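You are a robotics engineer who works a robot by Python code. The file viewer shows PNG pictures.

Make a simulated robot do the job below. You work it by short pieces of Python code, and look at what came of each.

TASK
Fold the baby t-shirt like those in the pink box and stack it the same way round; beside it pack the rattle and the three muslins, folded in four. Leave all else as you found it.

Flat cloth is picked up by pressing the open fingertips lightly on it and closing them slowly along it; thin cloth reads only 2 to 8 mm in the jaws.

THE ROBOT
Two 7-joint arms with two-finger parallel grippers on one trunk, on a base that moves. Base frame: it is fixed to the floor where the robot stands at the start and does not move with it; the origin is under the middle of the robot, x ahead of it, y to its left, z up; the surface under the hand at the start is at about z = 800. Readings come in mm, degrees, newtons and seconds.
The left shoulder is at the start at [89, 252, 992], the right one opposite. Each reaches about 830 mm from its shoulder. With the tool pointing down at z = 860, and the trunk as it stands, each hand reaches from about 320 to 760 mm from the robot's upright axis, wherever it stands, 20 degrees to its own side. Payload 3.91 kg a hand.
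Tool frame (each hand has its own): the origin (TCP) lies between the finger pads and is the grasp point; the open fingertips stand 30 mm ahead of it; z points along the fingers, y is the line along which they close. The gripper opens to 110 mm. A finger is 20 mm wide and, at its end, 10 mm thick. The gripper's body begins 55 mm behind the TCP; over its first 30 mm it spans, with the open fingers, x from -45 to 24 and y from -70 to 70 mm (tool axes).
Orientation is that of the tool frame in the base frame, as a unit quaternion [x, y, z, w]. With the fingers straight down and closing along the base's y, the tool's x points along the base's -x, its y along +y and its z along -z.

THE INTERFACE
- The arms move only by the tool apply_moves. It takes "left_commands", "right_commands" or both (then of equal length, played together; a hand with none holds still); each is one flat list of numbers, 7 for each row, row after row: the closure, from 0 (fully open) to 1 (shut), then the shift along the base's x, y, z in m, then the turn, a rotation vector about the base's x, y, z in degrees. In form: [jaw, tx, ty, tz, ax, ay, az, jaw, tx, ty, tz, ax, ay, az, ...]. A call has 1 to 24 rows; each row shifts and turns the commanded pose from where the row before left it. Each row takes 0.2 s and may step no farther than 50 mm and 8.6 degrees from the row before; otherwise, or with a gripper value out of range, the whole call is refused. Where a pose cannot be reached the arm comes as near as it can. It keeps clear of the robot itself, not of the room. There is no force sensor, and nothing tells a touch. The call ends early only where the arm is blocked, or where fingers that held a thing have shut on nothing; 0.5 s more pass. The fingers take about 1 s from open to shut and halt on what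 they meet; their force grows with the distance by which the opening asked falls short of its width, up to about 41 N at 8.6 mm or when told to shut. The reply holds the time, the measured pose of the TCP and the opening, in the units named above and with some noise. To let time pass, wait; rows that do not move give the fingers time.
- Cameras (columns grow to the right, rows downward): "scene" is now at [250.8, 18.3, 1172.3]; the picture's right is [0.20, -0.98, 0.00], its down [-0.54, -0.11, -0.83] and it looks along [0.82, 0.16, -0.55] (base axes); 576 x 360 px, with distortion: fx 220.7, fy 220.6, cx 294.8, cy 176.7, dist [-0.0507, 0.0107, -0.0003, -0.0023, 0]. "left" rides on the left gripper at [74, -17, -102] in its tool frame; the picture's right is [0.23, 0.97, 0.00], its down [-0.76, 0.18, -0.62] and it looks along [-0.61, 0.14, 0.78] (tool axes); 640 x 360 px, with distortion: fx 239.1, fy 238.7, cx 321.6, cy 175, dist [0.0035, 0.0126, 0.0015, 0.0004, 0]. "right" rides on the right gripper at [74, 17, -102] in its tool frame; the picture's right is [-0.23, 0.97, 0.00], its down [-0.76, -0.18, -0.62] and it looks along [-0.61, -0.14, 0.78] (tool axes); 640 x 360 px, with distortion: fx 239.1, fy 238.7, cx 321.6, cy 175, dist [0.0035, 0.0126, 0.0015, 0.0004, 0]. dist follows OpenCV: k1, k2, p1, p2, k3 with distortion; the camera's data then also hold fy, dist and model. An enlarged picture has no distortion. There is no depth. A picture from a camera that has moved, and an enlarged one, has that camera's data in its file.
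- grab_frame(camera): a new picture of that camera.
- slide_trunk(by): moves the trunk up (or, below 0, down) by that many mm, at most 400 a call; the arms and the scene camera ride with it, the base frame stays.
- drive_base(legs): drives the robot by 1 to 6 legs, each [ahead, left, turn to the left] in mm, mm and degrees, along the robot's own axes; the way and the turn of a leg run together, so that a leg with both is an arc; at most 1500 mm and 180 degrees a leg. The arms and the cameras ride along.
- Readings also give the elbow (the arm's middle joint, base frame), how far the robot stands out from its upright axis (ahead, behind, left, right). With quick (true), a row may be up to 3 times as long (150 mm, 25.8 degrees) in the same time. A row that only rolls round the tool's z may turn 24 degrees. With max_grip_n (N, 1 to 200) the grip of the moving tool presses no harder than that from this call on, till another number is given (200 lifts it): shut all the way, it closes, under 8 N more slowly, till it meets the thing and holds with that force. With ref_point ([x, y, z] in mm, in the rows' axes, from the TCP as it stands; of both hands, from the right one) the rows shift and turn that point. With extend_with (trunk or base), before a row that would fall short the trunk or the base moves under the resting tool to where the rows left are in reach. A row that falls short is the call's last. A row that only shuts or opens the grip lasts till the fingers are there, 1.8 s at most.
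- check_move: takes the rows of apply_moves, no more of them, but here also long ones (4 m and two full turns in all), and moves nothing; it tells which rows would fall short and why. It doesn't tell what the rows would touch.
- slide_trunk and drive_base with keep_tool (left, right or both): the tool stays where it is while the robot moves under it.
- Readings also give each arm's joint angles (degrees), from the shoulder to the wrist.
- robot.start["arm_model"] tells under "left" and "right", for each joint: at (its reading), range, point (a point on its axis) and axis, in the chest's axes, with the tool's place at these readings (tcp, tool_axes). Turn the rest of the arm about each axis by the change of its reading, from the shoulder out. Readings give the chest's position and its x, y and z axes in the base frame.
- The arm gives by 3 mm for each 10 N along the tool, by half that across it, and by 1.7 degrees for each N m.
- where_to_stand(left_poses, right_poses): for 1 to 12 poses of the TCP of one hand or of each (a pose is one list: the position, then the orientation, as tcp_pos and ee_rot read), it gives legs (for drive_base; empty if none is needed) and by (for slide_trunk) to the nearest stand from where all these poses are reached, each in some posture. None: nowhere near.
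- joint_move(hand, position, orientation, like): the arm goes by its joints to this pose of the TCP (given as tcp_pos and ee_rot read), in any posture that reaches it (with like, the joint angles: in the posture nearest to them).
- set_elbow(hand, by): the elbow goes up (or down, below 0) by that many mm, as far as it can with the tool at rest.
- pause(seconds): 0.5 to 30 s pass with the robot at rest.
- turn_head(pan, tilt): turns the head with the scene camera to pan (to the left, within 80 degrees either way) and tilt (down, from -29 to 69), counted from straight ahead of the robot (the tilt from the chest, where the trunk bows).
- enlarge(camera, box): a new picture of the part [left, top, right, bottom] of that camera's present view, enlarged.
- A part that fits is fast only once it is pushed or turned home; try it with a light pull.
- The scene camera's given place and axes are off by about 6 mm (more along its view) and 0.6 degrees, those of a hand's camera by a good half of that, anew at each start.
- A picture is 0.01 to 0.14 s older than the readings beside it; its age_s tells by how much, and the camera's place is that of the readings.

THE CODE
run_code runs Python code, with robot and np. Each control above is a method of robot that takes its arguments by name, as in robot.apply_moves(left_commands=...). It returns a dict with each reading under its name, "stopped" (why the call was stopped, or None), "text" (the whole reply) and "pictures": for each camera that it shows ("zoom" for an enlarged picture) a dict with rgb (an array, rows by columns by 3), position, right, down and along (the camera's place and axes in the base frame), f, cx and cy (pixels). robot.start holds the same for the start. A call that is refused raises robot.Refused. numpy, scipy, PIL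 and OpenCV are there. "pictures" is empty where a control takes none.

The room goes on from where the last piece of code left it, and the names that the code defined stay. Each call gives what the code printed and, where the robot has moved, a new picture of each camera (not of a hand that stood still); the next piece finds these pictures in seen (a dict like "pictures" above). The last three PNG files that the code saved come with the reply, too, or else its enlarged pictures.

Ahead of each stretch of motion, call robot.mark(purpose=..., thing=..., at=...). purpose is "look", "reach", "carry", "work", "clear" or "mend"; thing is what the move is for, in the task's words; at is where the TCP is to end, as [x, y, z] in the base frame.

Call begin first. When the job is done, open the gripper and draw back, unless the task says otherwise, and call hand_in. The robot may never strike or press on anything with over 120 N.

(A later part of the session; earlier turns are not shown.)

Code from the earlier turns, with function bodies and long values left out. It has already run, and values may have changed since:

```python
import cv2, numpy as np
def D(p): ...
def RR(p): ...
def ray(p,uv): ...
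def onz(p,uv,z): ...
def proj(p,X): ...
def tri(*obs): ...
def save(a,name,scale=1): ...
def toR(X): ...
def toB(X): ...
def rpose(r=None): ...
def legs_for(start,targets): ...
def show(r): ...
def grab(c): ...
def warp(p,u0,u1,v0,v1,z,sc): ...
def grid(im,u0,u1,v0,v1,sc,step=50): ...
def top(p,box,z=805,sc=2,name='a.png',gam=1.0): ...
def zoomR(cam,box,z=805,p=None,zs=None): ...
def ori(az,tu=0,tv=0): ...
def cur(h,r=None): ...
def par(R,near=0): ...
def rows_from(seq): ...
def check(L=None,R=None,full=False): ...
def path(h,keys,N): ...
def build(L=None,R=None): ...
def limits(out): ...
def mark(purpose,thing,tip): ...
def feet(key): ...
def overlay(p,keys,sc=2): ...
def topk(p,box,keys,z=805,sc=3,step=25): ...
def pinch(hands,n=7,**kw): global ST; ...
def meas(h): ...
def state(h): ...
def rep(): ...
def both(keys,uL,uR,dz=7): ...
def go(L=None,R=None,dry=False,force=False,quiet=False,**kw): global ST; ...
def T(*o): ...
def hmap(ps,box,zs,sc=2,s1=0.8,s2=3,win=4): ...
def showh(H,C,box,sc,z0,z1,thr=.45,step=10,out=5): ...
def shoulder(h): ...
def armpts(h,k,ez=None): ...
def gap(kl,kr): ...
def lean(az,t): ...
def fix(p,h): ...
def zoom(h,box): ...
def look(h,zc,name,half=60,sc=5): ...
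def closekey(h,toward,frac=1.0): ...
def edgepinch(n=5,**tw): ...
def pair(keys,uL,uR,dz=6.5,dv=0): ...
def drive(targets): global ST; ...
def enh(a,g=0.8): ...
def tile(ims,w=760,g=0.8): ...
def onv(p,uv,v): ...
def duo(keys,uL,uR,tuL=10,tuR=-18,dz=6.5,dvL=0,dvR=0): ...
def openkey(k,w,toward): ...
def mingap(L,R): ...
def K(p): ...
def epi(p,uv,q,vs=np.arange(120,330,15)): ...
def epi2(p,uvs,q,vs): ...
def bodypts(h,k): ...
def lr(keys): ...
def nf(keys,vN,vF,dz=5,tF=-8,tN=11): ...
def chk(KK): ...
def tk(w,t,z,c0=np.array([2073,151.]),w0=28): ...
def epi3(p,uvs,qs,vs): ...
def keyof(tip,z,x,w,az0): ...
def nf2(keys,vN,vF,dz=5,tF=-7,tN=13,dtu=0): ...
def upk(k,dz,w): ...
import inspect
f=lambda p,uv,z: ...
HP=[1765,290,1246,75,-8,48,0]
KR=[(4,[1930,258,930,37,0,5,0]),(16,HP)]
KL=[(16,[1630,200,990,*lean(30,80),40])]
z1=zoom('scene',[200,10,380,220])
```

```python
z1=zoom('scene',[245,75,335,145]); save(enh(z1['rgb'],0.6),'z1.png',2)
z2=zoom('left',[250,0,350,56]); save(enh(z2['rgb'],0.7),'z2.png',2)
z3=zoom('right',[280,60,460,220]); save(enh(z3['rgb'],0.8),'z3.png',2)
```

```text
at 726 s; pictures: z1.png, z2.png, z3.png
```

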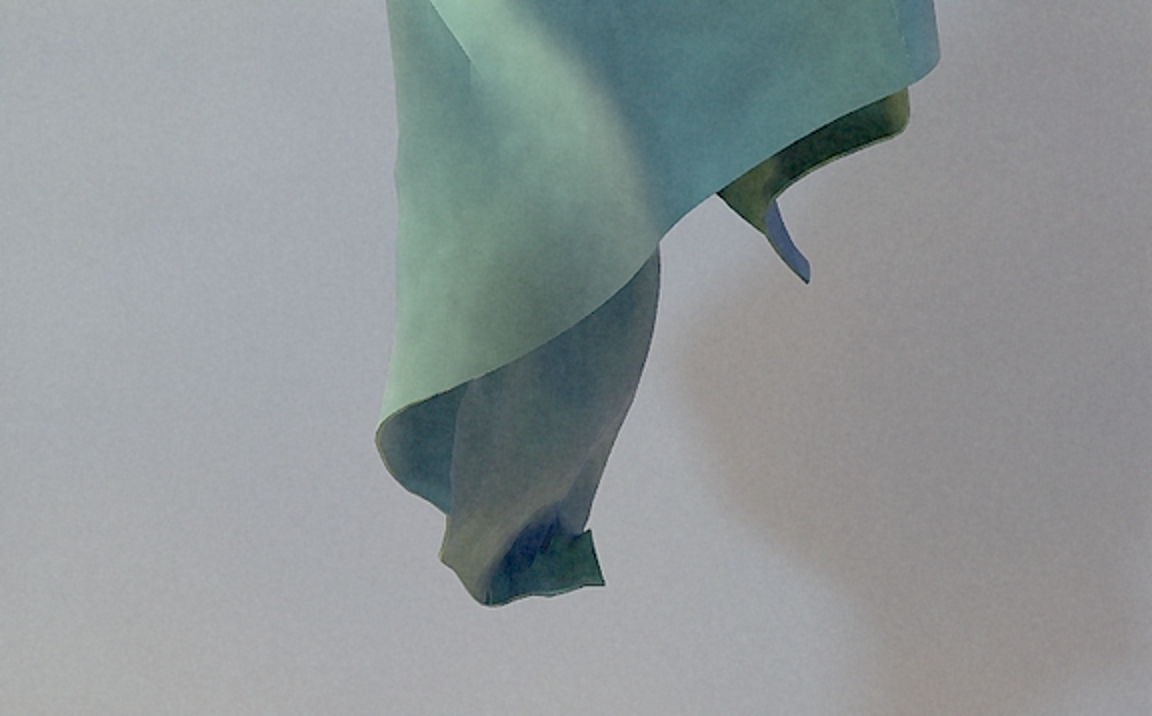

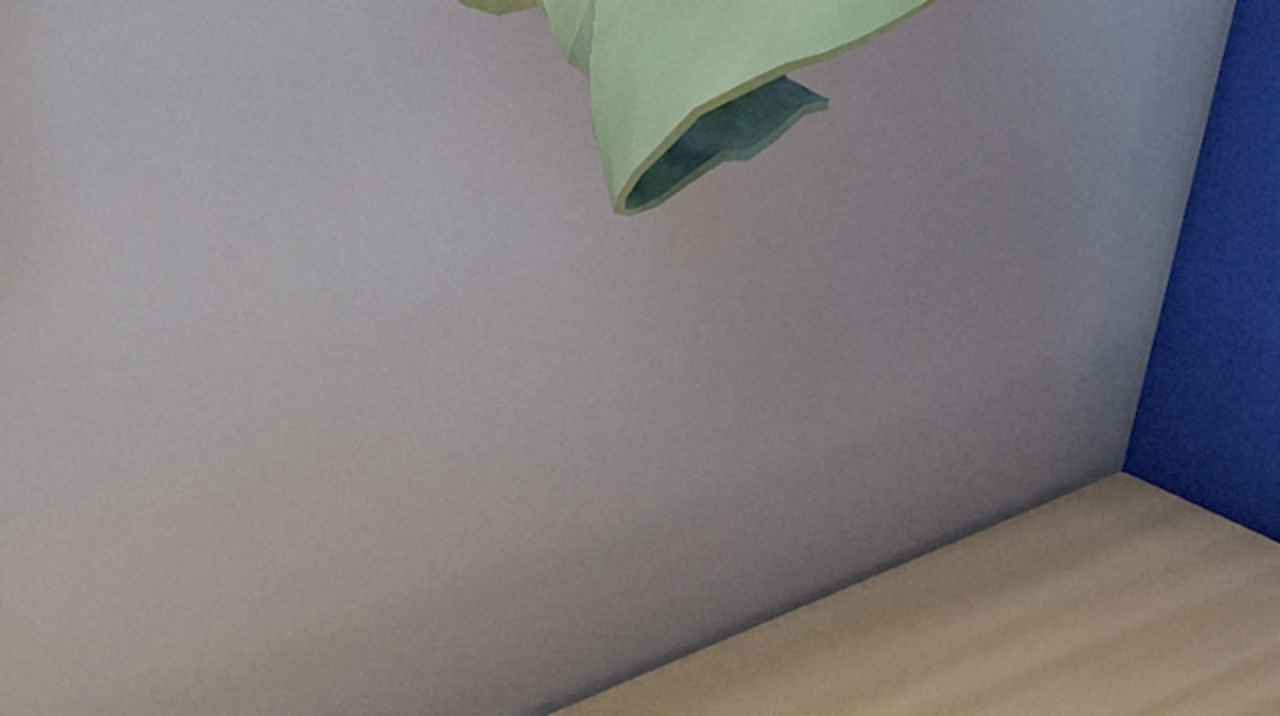

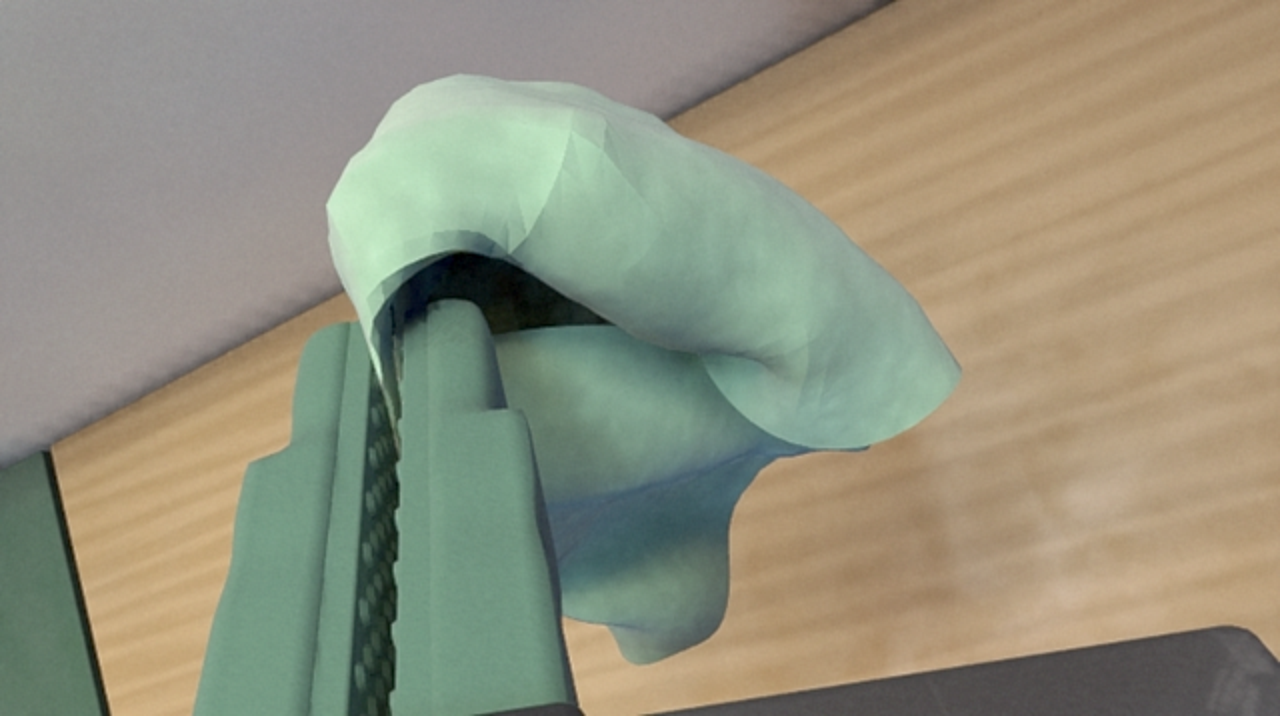

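```python
for nm,a,b in [('corner',(604,585),(828,104)),('notch',(550,596),(748,159)),('bend',(490,604),(622,213)),('kink',(441,558),(697,110)),('edge up',(590,531),(786,77))]:
    print(nm,T((z1,a,2),(z2,b,2)))
print(toR(z1['position']),toR(z2['position']))
for v in (280,300,320,340): print(v,onv(z1,(808/2,282/2),v), onv(z1,(377/2,440/2),v))
```

```text
corner (array([1758.42,  302.38, 1019.48]), array([1.9, 1.9]))
notch (array([1748.11,  302.35, 1017.06]), array([2., 2.]))
bend (array([1736.39,  305.12, 1014.12]), array([2.3, 2.3]))
kink (array([1728.27,  295.09, 1025.82]), array([3.3, 3.3]))
edge up (array([1755.45,  305.76, 1024.65]), array([5.8, 5.8]))
[1766.16  -99.12 1172.5 ] [1518.59  160.04 1086.26]
280 [1793.08  280.   1082.67] [1719.88  280.   1055.94]
300 [1794.5   300.   1077.93] [1717.44  300.   1049.79]
320 [1795.92  320.   1073.19] [1715.    320.   1043.65]
340 [1797.34  340.   1068.45] [1712.56  340.   1037.5 ]
at 726 s; pictures: none, as the robot has not moved
```

```python
mark('reach','three muslins',[1680,285,1005])
KR=[(20,[1775,295,1246,240,-8,48,0])]
KL=[(20,[1665,268,1010,*lean(14,86),40])]
print(mingap(KL,KR))
r=go(R=KR,L=KL)
robot.pause(seconds=0.6)
z1=zoom('scene',[215,20,375,180]); save(enh(z1['rgb'],0.7),'z1.png',2)
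z2=zoom('left',[180,0,460,170]); save(enh(z2['rgb'],0.8),'z2.png',2)
```

```text
(240, 'cam', 'cam', 16)
rows 26 t 732.1 stopped None base [1768.76 -350.44   90.4 ] [-249.0, 266.0]
   left [1665.3  267.9 1010.    14.    83.5   20.8] err [ 0.3 -0.1 -0. ] w 38.7 j [109.  47. -58.  92. -40.  42. -56.]
   right [1775.1  294.2 1245.7  239.9   -8.3   48.1] err [ 0.1 -0.8 -0.3] w 2.6 j [ 165.    4.  -75.   52. -102.   90.  -99.]
at 733 s; pictures: scene, right, left, z1.png, z2.png
```

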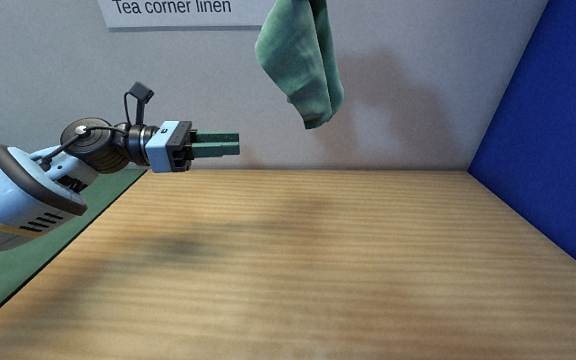

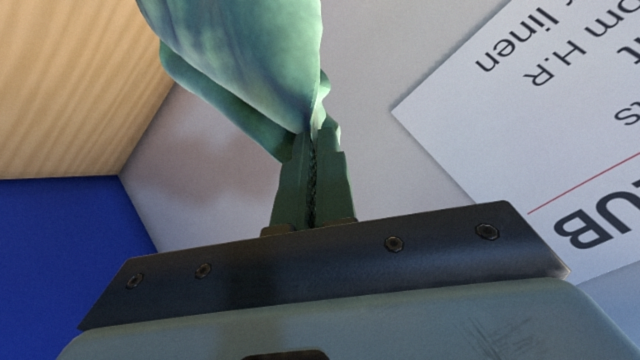

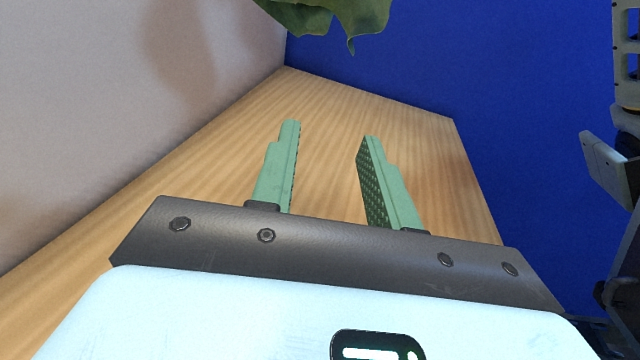

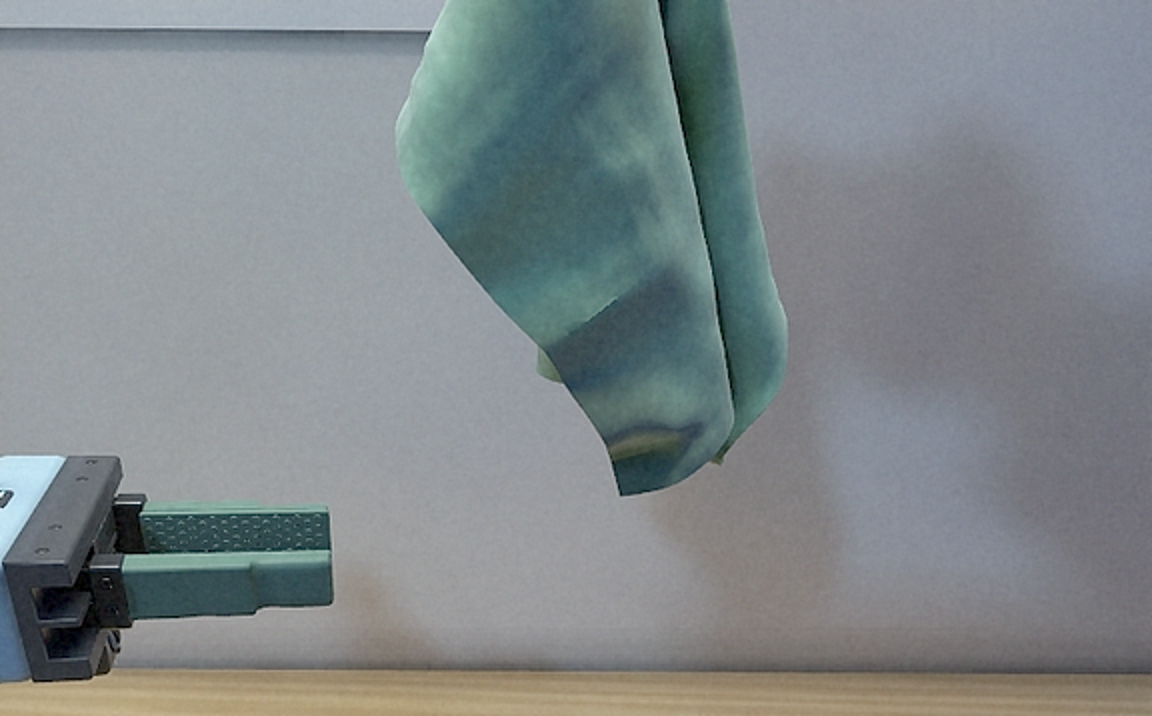

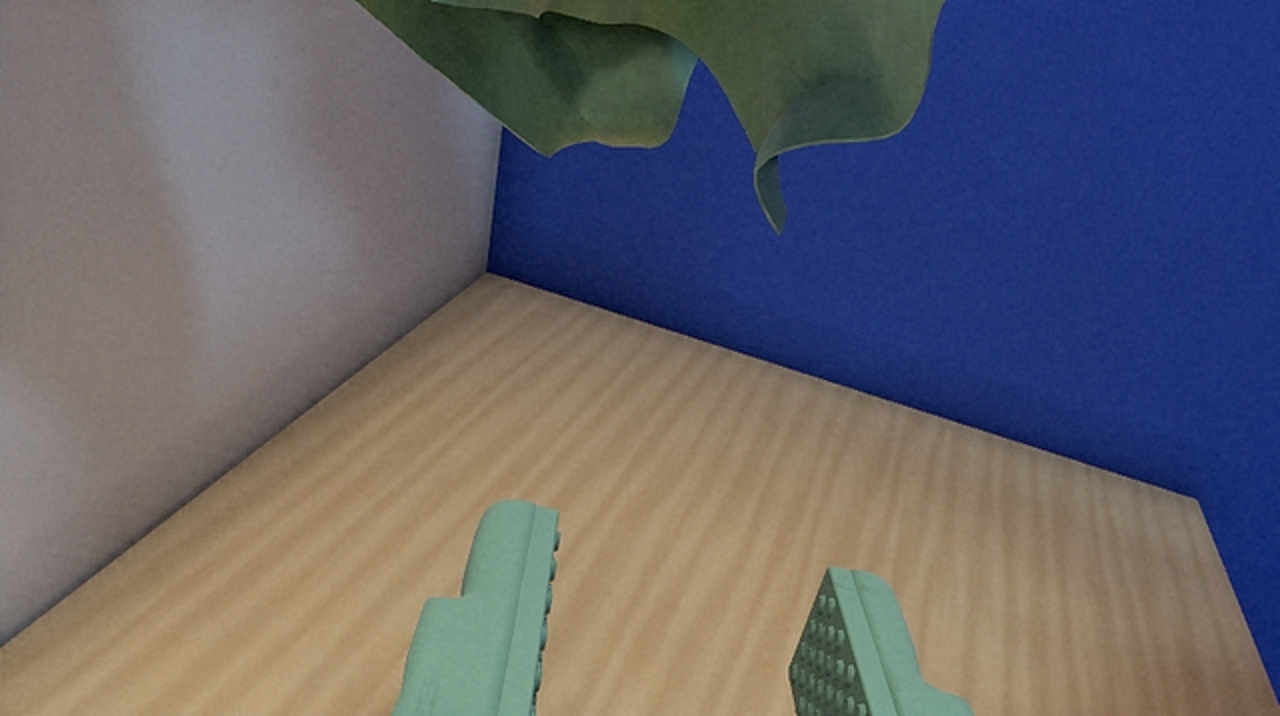

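```python
for nm,a,b in [('corner',(620,496),(780,234)),('edge up',(609,455),(757,170)),('edge up2',(603,437),(775,150)),('edge 3',(545,348),(903,130)),('other',(719,463),(549,155))]:
    print(nm,T((z1,a,2),(z2,b,2)))
```

```text
corner (array([1781.41,  277.83, 1034.4 ]), array([1.8, 1.8]))
edge up (array([1776.67,  286.38, 1047.28]), array([3.2, 3.2]))
edge up2 (array([1773.86,  283.93, 1053.85]), array([4.7, 4.7]))
edge 3 (array([1750.03,  262.71, 1079.95]), array([17.3, 17.3]))
other (array([1830.94,  347.88, 1023.99]), array([3.2, 3.2]))
at 733 s; pictures: none, as the robot has not moved
```

```python
mark('reach','three muslins',[1802,286,1043])
r=go(L=[(6,[1758,275,1043,*lean(13,88),38])])
G=[1802,286,1043,*lean(13,88),38]
z1=zoom('scene',[255,60,365,150]); z2=zoom('left',[230,20,420,170])
save(overlay(z1,[np.array(G),meas('left')],sc=2),'z1.png'); save(overlay(z2,[np.array(G),meas('left')],sc=2),'z2.png')
```

```text
rows 6 t 734.6 stopped None base [1768.76 -350.44   90.4 ] [-249.0, 266.0]
   left [1758.5  275.1 1043.2   13.4   85.7   20.2] err [0.5 0.1 0.2] w 38.7 j [115.  36. -63.  90. -47.  34. -48.]
   right [1774.9  294.1 1245.7  240.1   -7.9   48. ] err [-0.1 -0.9 -0.3] w 2.6 j [ 165.    3.  -76.   52. -102.   90.  -99.]
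at 735 s; pictures: scene, left, z1.png, z2.png
```

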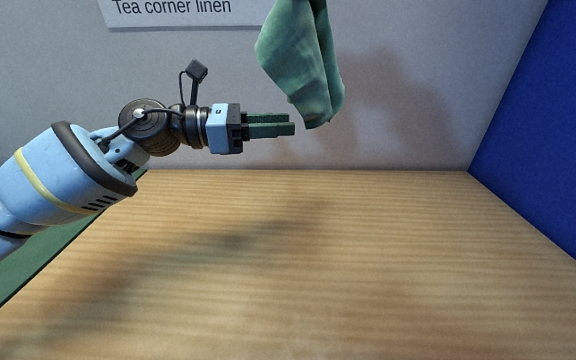

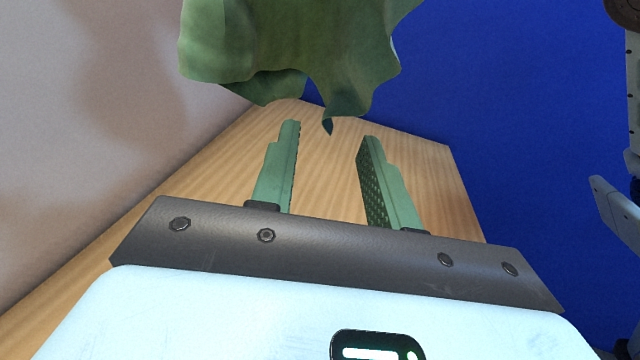

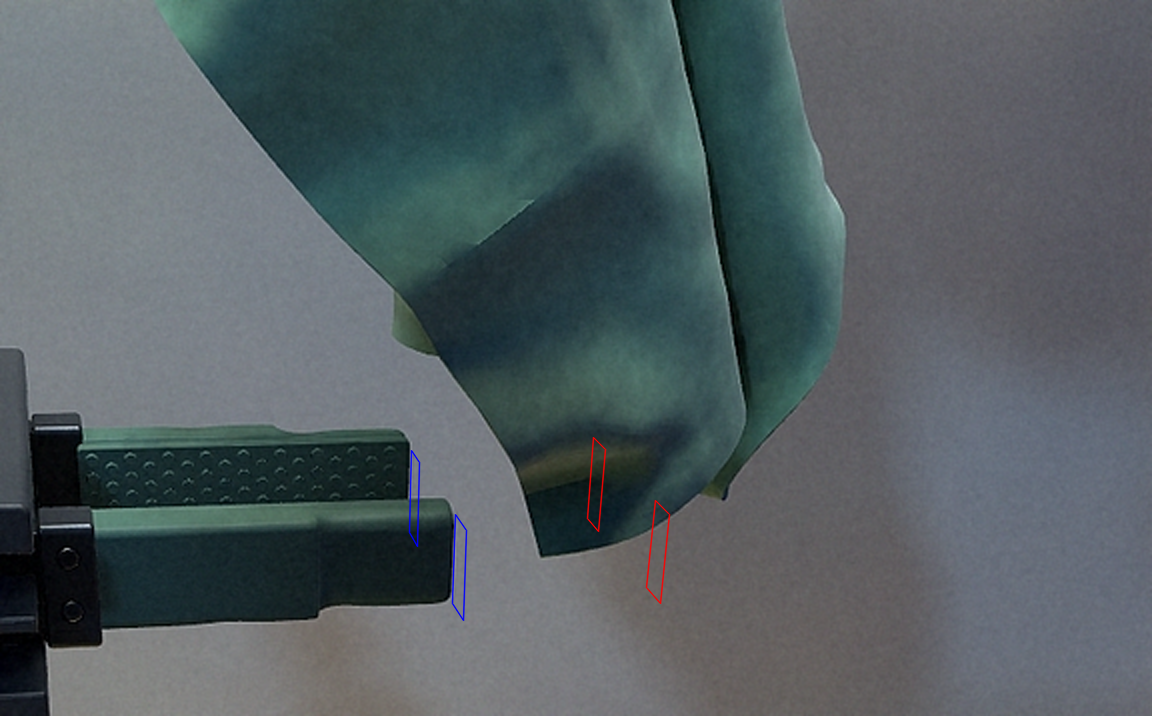

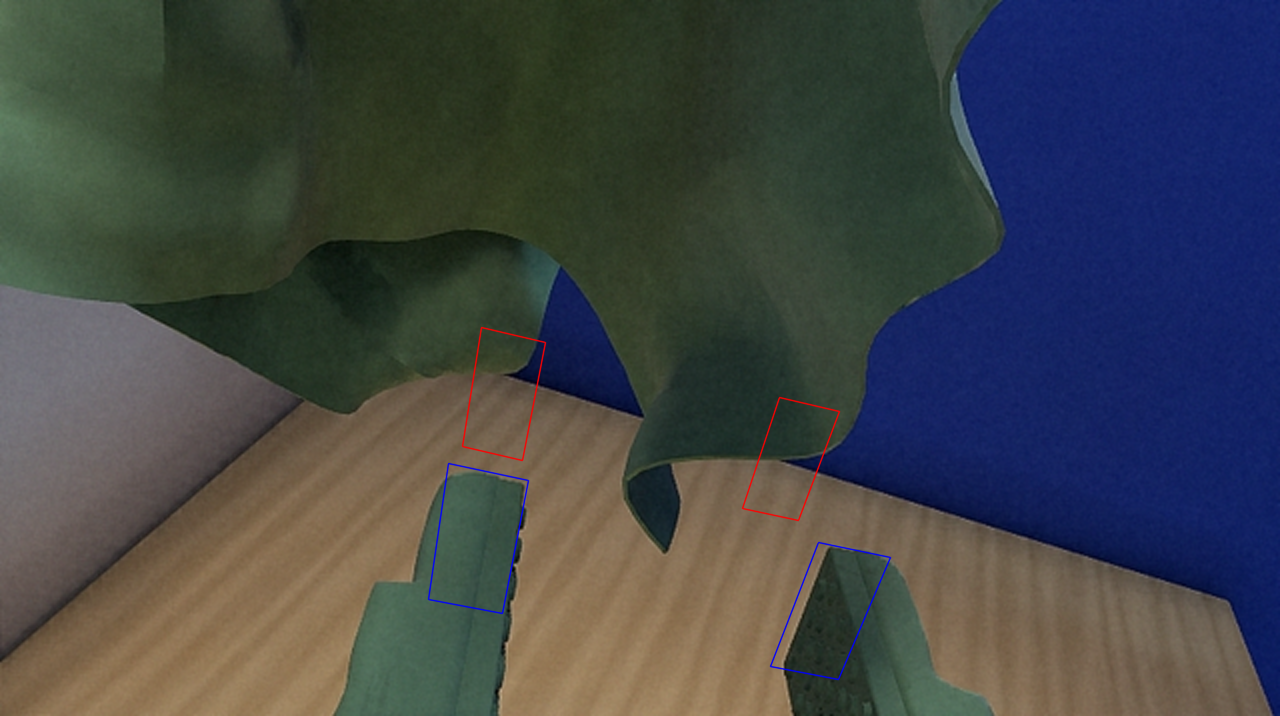

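```python
G=[1800,284,1042,*lean(13,88),38]
r=go(L=[(3,G),(7,G[:6]+[0])])
z1=zoom('scene',[255,60,365,150]); z2=zoom('left',[230,20,420,170])
save(enh(z1['rgb'],0.7),'z1.png',2); save(enh(z2['rgb'],0.7),'z2.png',2)
```

```text
rows 7 t 746.3 stopped None base [1768.76 -350.44   90.4 ] [-249.0, 266.0]
   left [1800.1  283.8 1042.3   13.2   85.8   20. ] err [ 0.1 -0.2  0.3] w 1.8 j [118.  30. -67.  86. -47.  31. -48.]
   right [1774.9  294.1 1245.7  240.1   -7.9   48. ] err [-0.1 -0.9 -0.3] w 2.6 j [ 165.    3.  -75.   52. -102.   90. -100.]
at 746 s; pictures: scene, left, z1.png, z2.png
```

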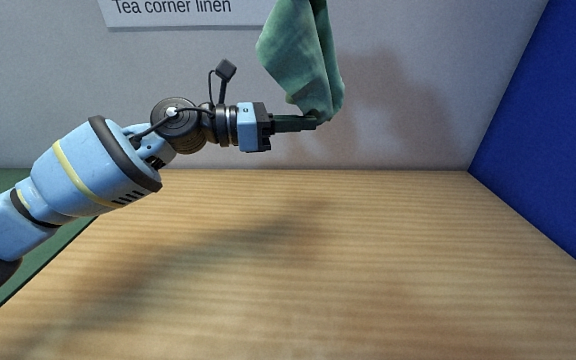

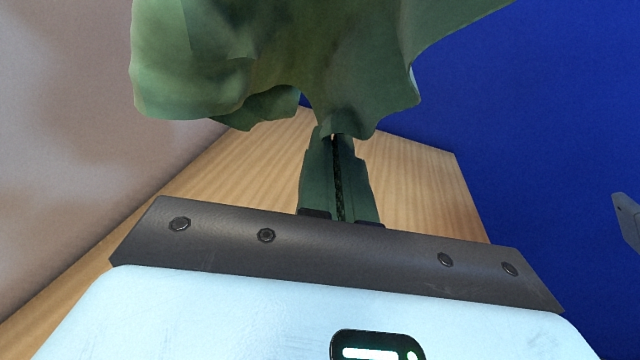

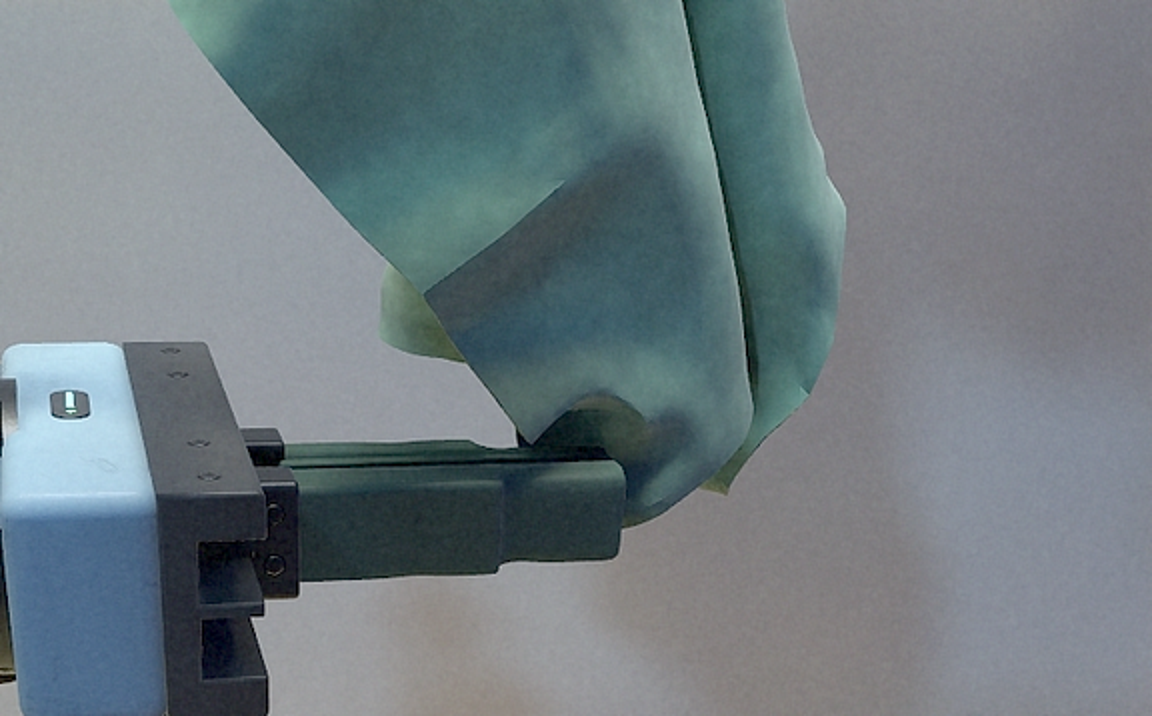

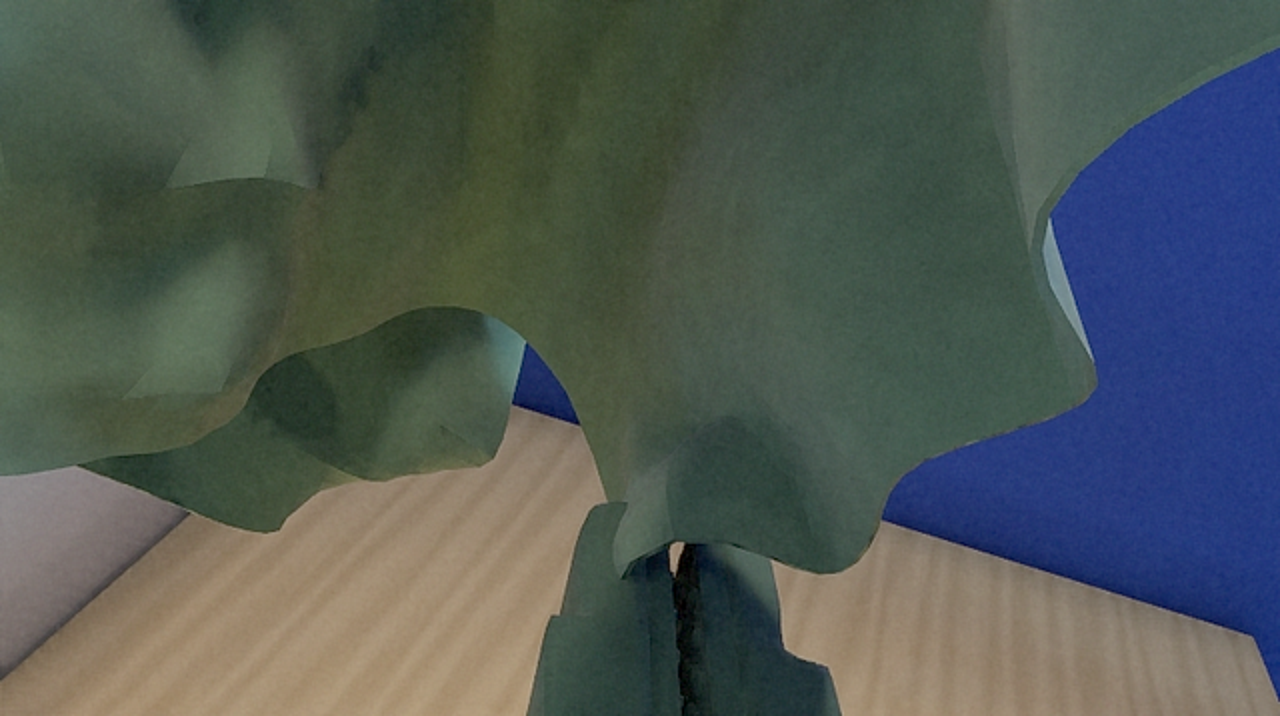

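```python
KL=[(3,[1793,285,1055,13,82,20,0]),(10,[1765,288,1150,12,50,33,0]),(20,[1745,290,1246,10,6,48,0])]
KR=[(3,[1835,297,1238,235,-12,47,0]),(8,[1925,300,1175,218,-28,42,0]),(11,[1965,298,1135,205,-40,38,30]),(20,[1905,245,990,*lean(160,86),40])]
print(mingap(KL,KR)); go(L=KL,R=KR,dry=True)
a=path('left',KL,20);b=path('right',KR,20)
print(np.round(np.linalg.norm(a[:,:3]-b[:,:3],axis=1)), np.round(b[:,6]))
```

```text
(127, 'cam', 'finger', 0)
NOT MOVED 23 {'left': (16.0, 5.1), 'right': (21.7, 8.4)} every row is in reach
[206. 201. 194. 188. 180. 169. 160. 157. 162. 176. 193. 205. 211. 220. 231. 244. 259. 274. 288. 299. 305.] [ 0.  0.  0.  0.  0.  0.  0.  0.  0.  7. 21. 30. 32. 34. 36. 37. 38. 39. 40. 40. 40.]
at 746 s; pictures: scene
```

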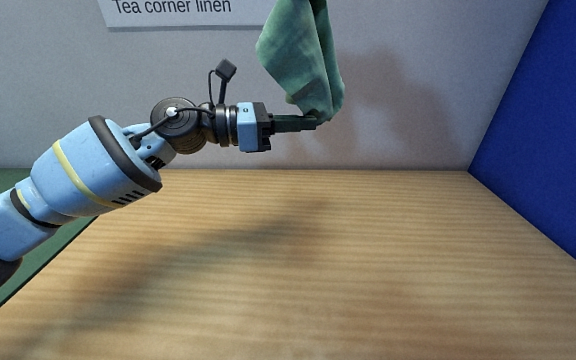

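```python
mark('work','three muslins',KL[-1][1])
r=go(L=KL,R=KR)
robot.pause(seconds=0.6)
z1=zoom('scene',[190,0,400,230]); save(enh(z1['rgb'],0.7),'z1.png',2)
z2=zoom('right',[170,0,470,180]); save(enh(z2['rgb'],0.8),'z2.png',2)
z3=zoom('left',[180,0,480,220]); save(enh(z3['rgb'],0.8),'z3.png',2)
```

```text
rows 23 t 751.4 stopped None base [1768.78 -350.54   90.4 ] [-249.0, 266.0]
   left [1745.5  290.1 1246.    10.4    5.8   48.2] err [ 0.5  0.1 -0. ] w 1.8 j [ 164.    4.  -74.   53. -104.   92.  -30.]
   right [1905.   244.3  989.2  159.8  -80.9   29.7] err [-0.  -0.7 -0.8] w 39.6 j [ 91.  52. -40. 104. -56.  41. -44.]
at 755 s; pictures: scene, right, left, z1.png, z2.png, z3.png
```

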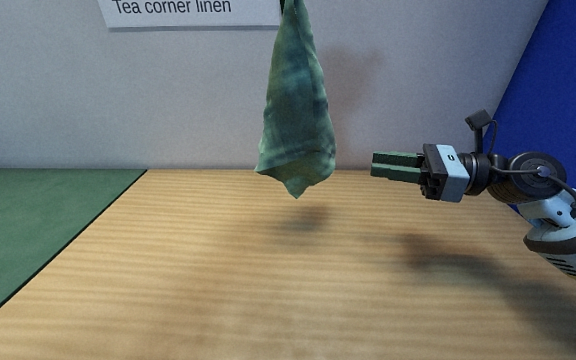

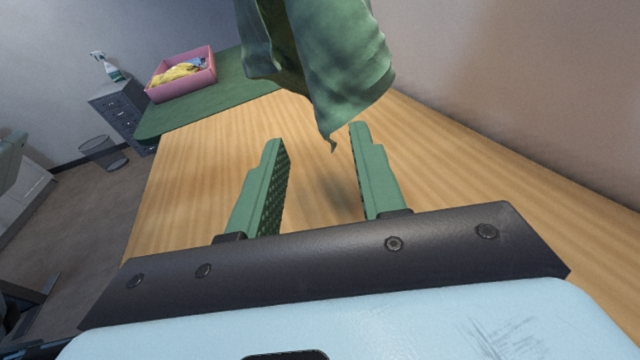

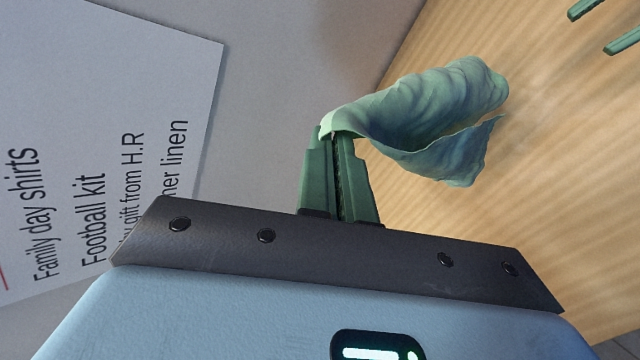

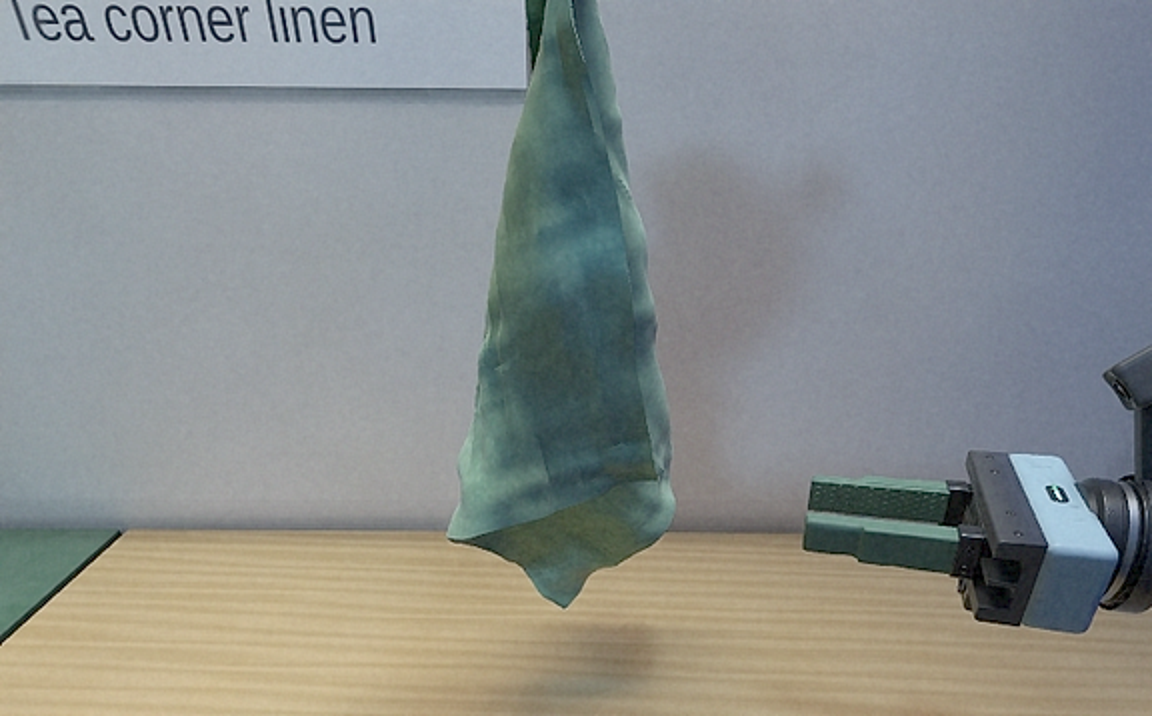

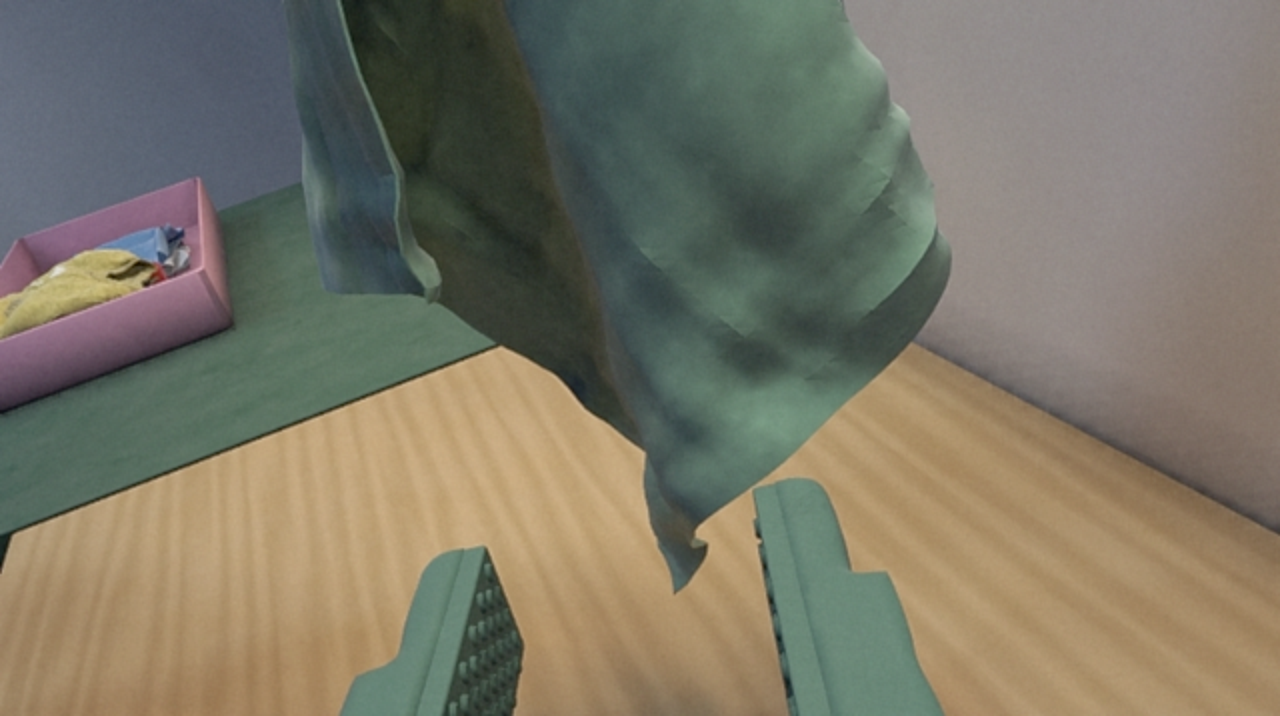

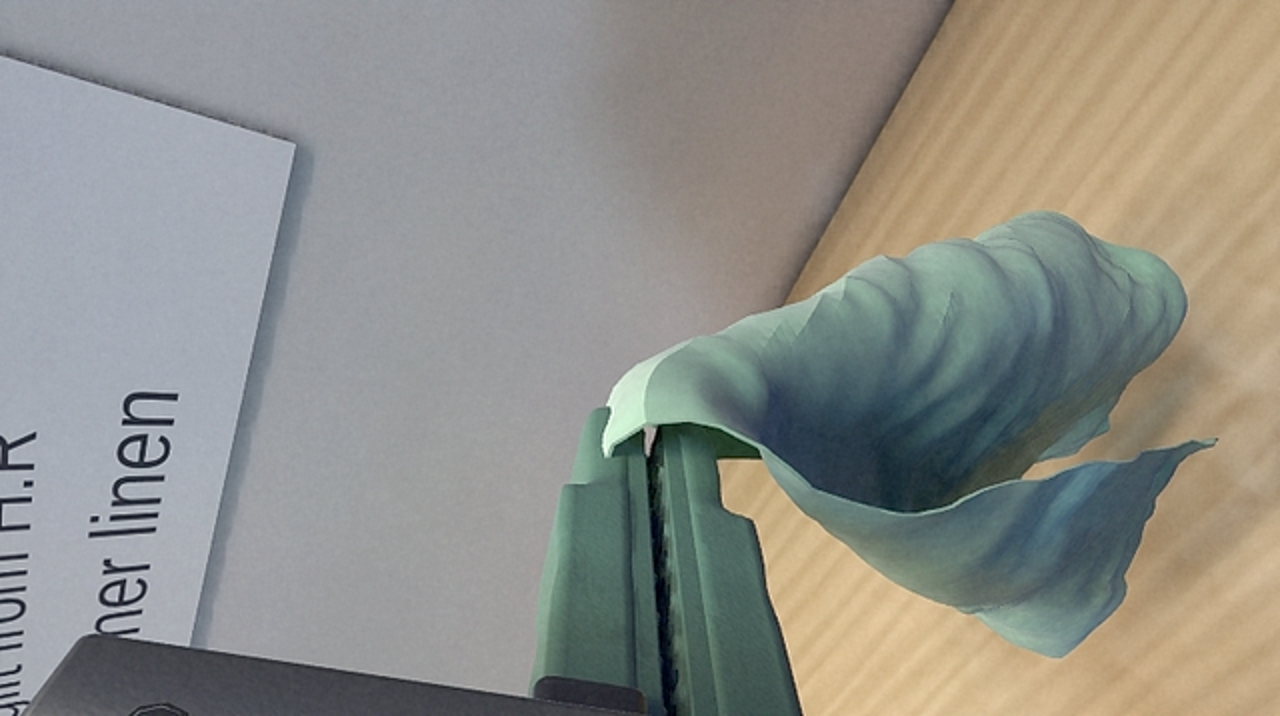

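```python
print('corner',T((z1,(657,480),2),(z2,(433,302),2),(z3,(1217,441),2)))
print('left bend',T((z1,(448,540),2),(z2,(327,292),2),(z3,(1058,657),2)))
print('bottom',T((z1,(565,608),2),(z2,(677,594),2)))
print('edge up',T((z1,(650,445),2),(z2,(412,250),2)))
z1=zoom('scene',[270,115,370,195]); z2=zoom('right',[230,20,330,100])
save(enh(z1['rgb'],0.7),'z1.png',2);save(enh(z2['rgb'],0.7),'z2.png',2)
```

```text
corner (array([1801.54,  233.43, 1009.59]), array([8.3, 4.9, 9.8]))
left bend (array([1691.58,  215.08,  986.77]), array([3.3, 1.5, 2.3]))
bottom (array([1758.58,  287.62,  877.79]), array([5.2, 5.2]))
edge up (array([1806.16,  238.98, 1024.66]), array([5.9, 5.9]))
at 756 s; pictures: z1.png, z2.png
```

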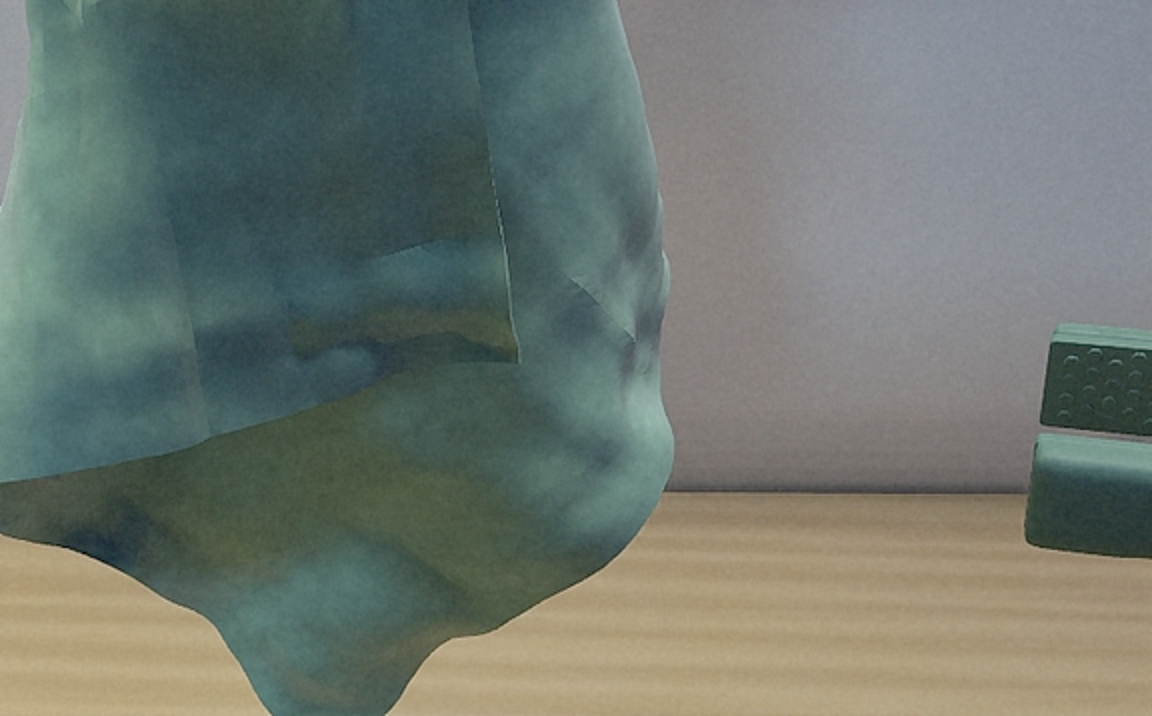

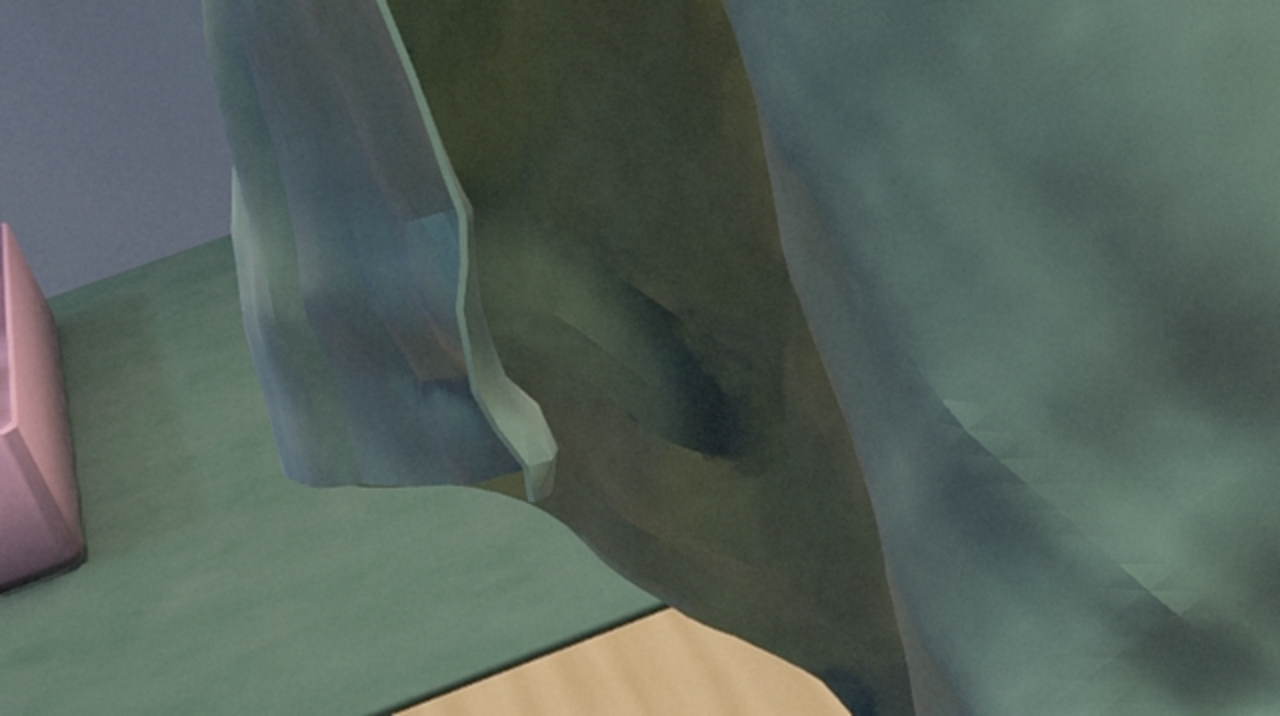

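```python
c,res=T((z1,(520,362),2),(z2,(535,500),2)); print(c,res,toR(z2['position']))
mark('reach','three muslins',[c[0]-22,c[1],c[2]+9])
G=[c[0]-22,c[1]+1,c[2]+9,*lean(172,88),34]
Pg=[c[0]+24,c[1]-5,c[2]+9,*lean(172,88),34]
r=go(R=[(6,Pg)])
z1=zoom('scene',[270,115,390,195]); z2=zoom('right',[230,20,420,170])
save(overlay(z1,[np.array(G),meas('right')],sc=2),'z1.png'); save(overlay(z2,[np.array(G),meas('right')],sc=2),'z2.png')
```

```text
[1795.66  238.15 1004.86] [0. 0.] [2029.57  219.92 1073.1 ]
rows 6 t 758.0 stopped None base [1768.78 -350.54   90.4 ] [-249.0, 266.0]
   left [1745.5  290.2 1245.9   10.4    5.8   48.2] err [ 0.5  0.2 -0.1] w 1.8 j [ 164.    4.  -74.   53. -104.   92.  -30.]
   right [1818.7  232.2 1014.1  172.1  -87.3   12.4] err [-1.  -1.   0.2] w 35.9 j [ 98.  39. -43.  98. -55.  47. -46.]
at 758 s; pictures: scene, right, z1.png, z2.png
```

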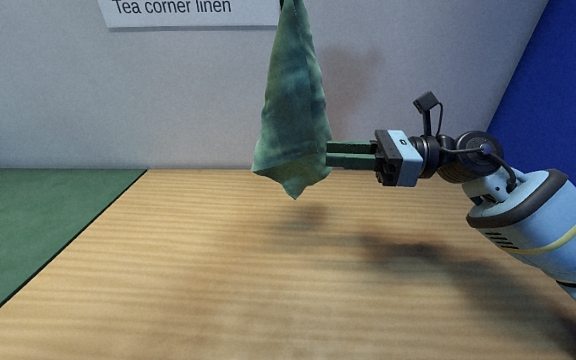

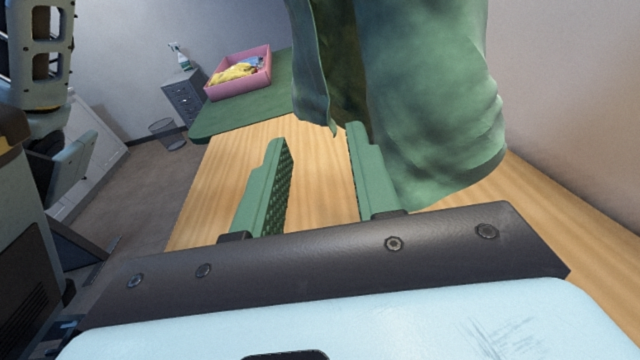

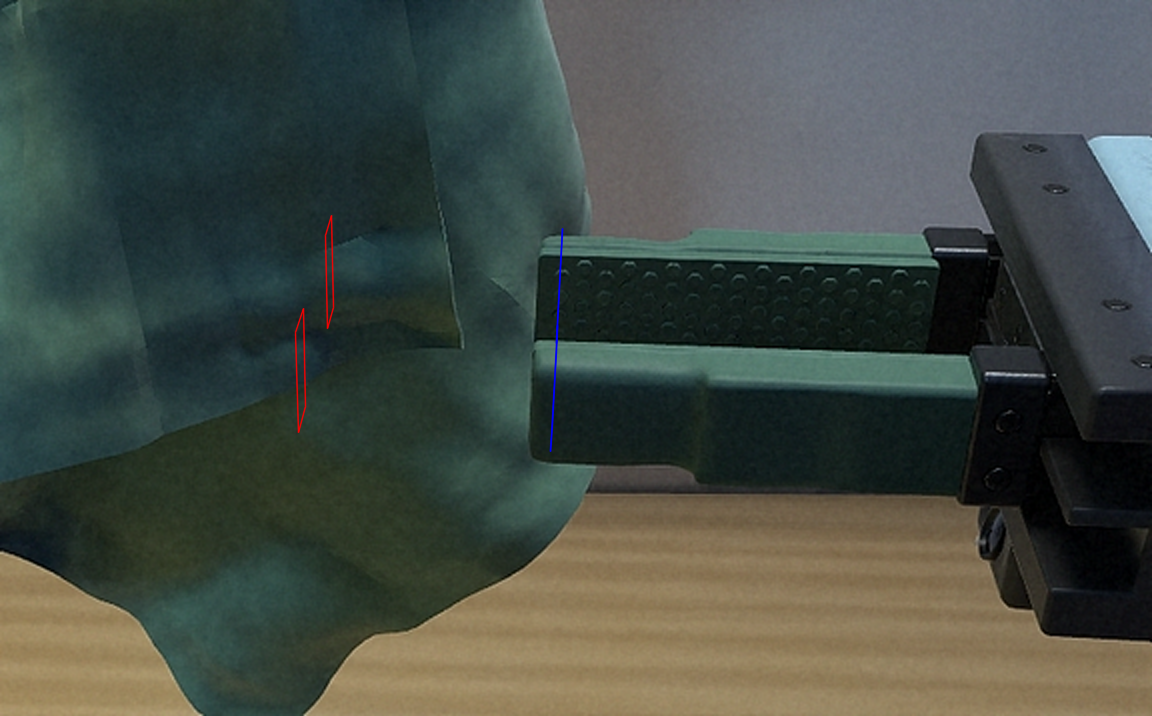

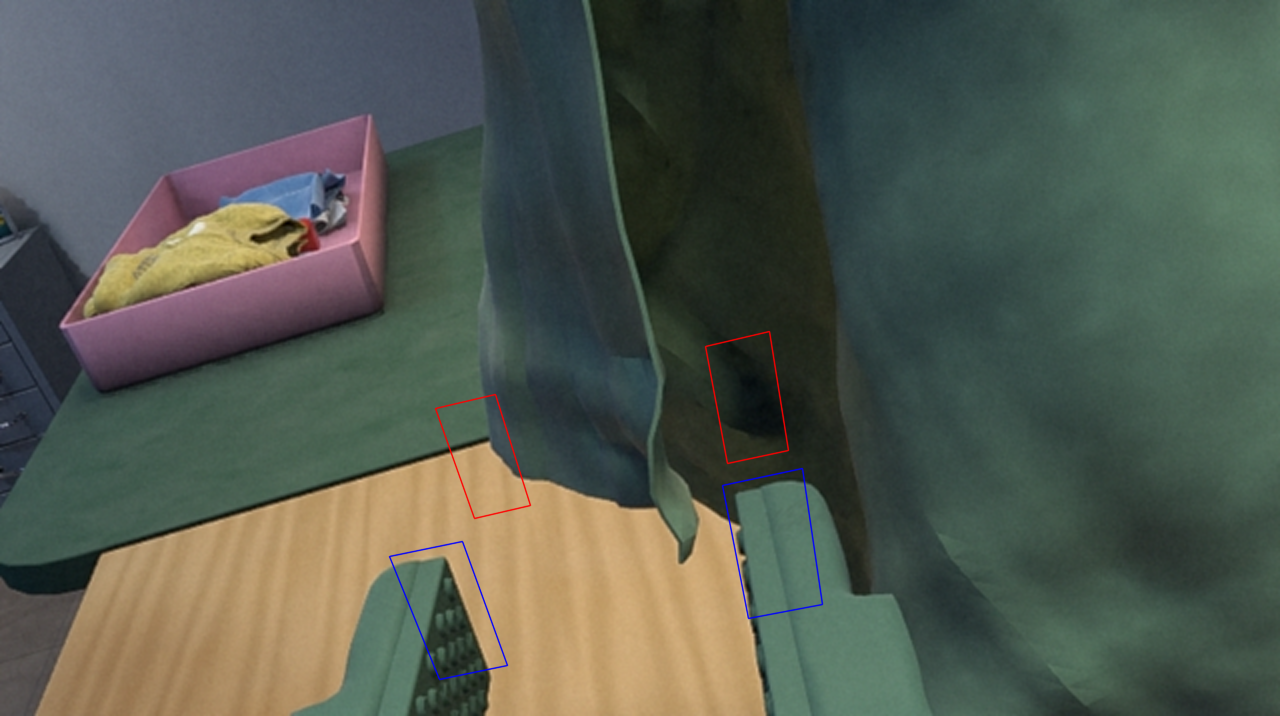

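```python
c,res=T((z1,(461,347),2),(z2,(683,561),2)); print(c,res)
G=[c[0]-19,c[1]+1,c[2]+8,*lean(172,88),34]
print(G)
r=go(R=[(3,G),(7,G[:6]+[0])])
z1=zoom('scene',[270,115,390,195]); z2=zoom('right',[230,20,420,170])
save(enh(z1['rgb'],0.7),'z1.png',2);save(enh(z2['rgb'],0.7),'z2.png',2)
```

```text
[1802.66  243.75 1004.81] [0.8 0.8]
[np.float64(1783.6646884663876), np.float64(244.75331745278277), np.float64(1012.8111792958875), 172, np.float64(-87.1435900492582), np.float64(12.247232884485749), 34]
rows 7 t 760.5 stopped None base [1768.76 -350.44   90.4 ] [-249.0, 266.0]
   left [1745.4  290.3 1245.9   10.4    5.8   48.2] err [ 0.4  0.3 -0.1] w 1.8 j [ 164.    4.  -74.   53. -104.   92.  -30.]
   right [1783.9  243.8 1013.1  171.9  -87.3   12.5] err [ 0.3 -1.   0.2] w 1.8 j [100.  34. -46.  96. -59.  45. -44.]
at 761 s; pictures: scene, right, z1.png, z2.png
```

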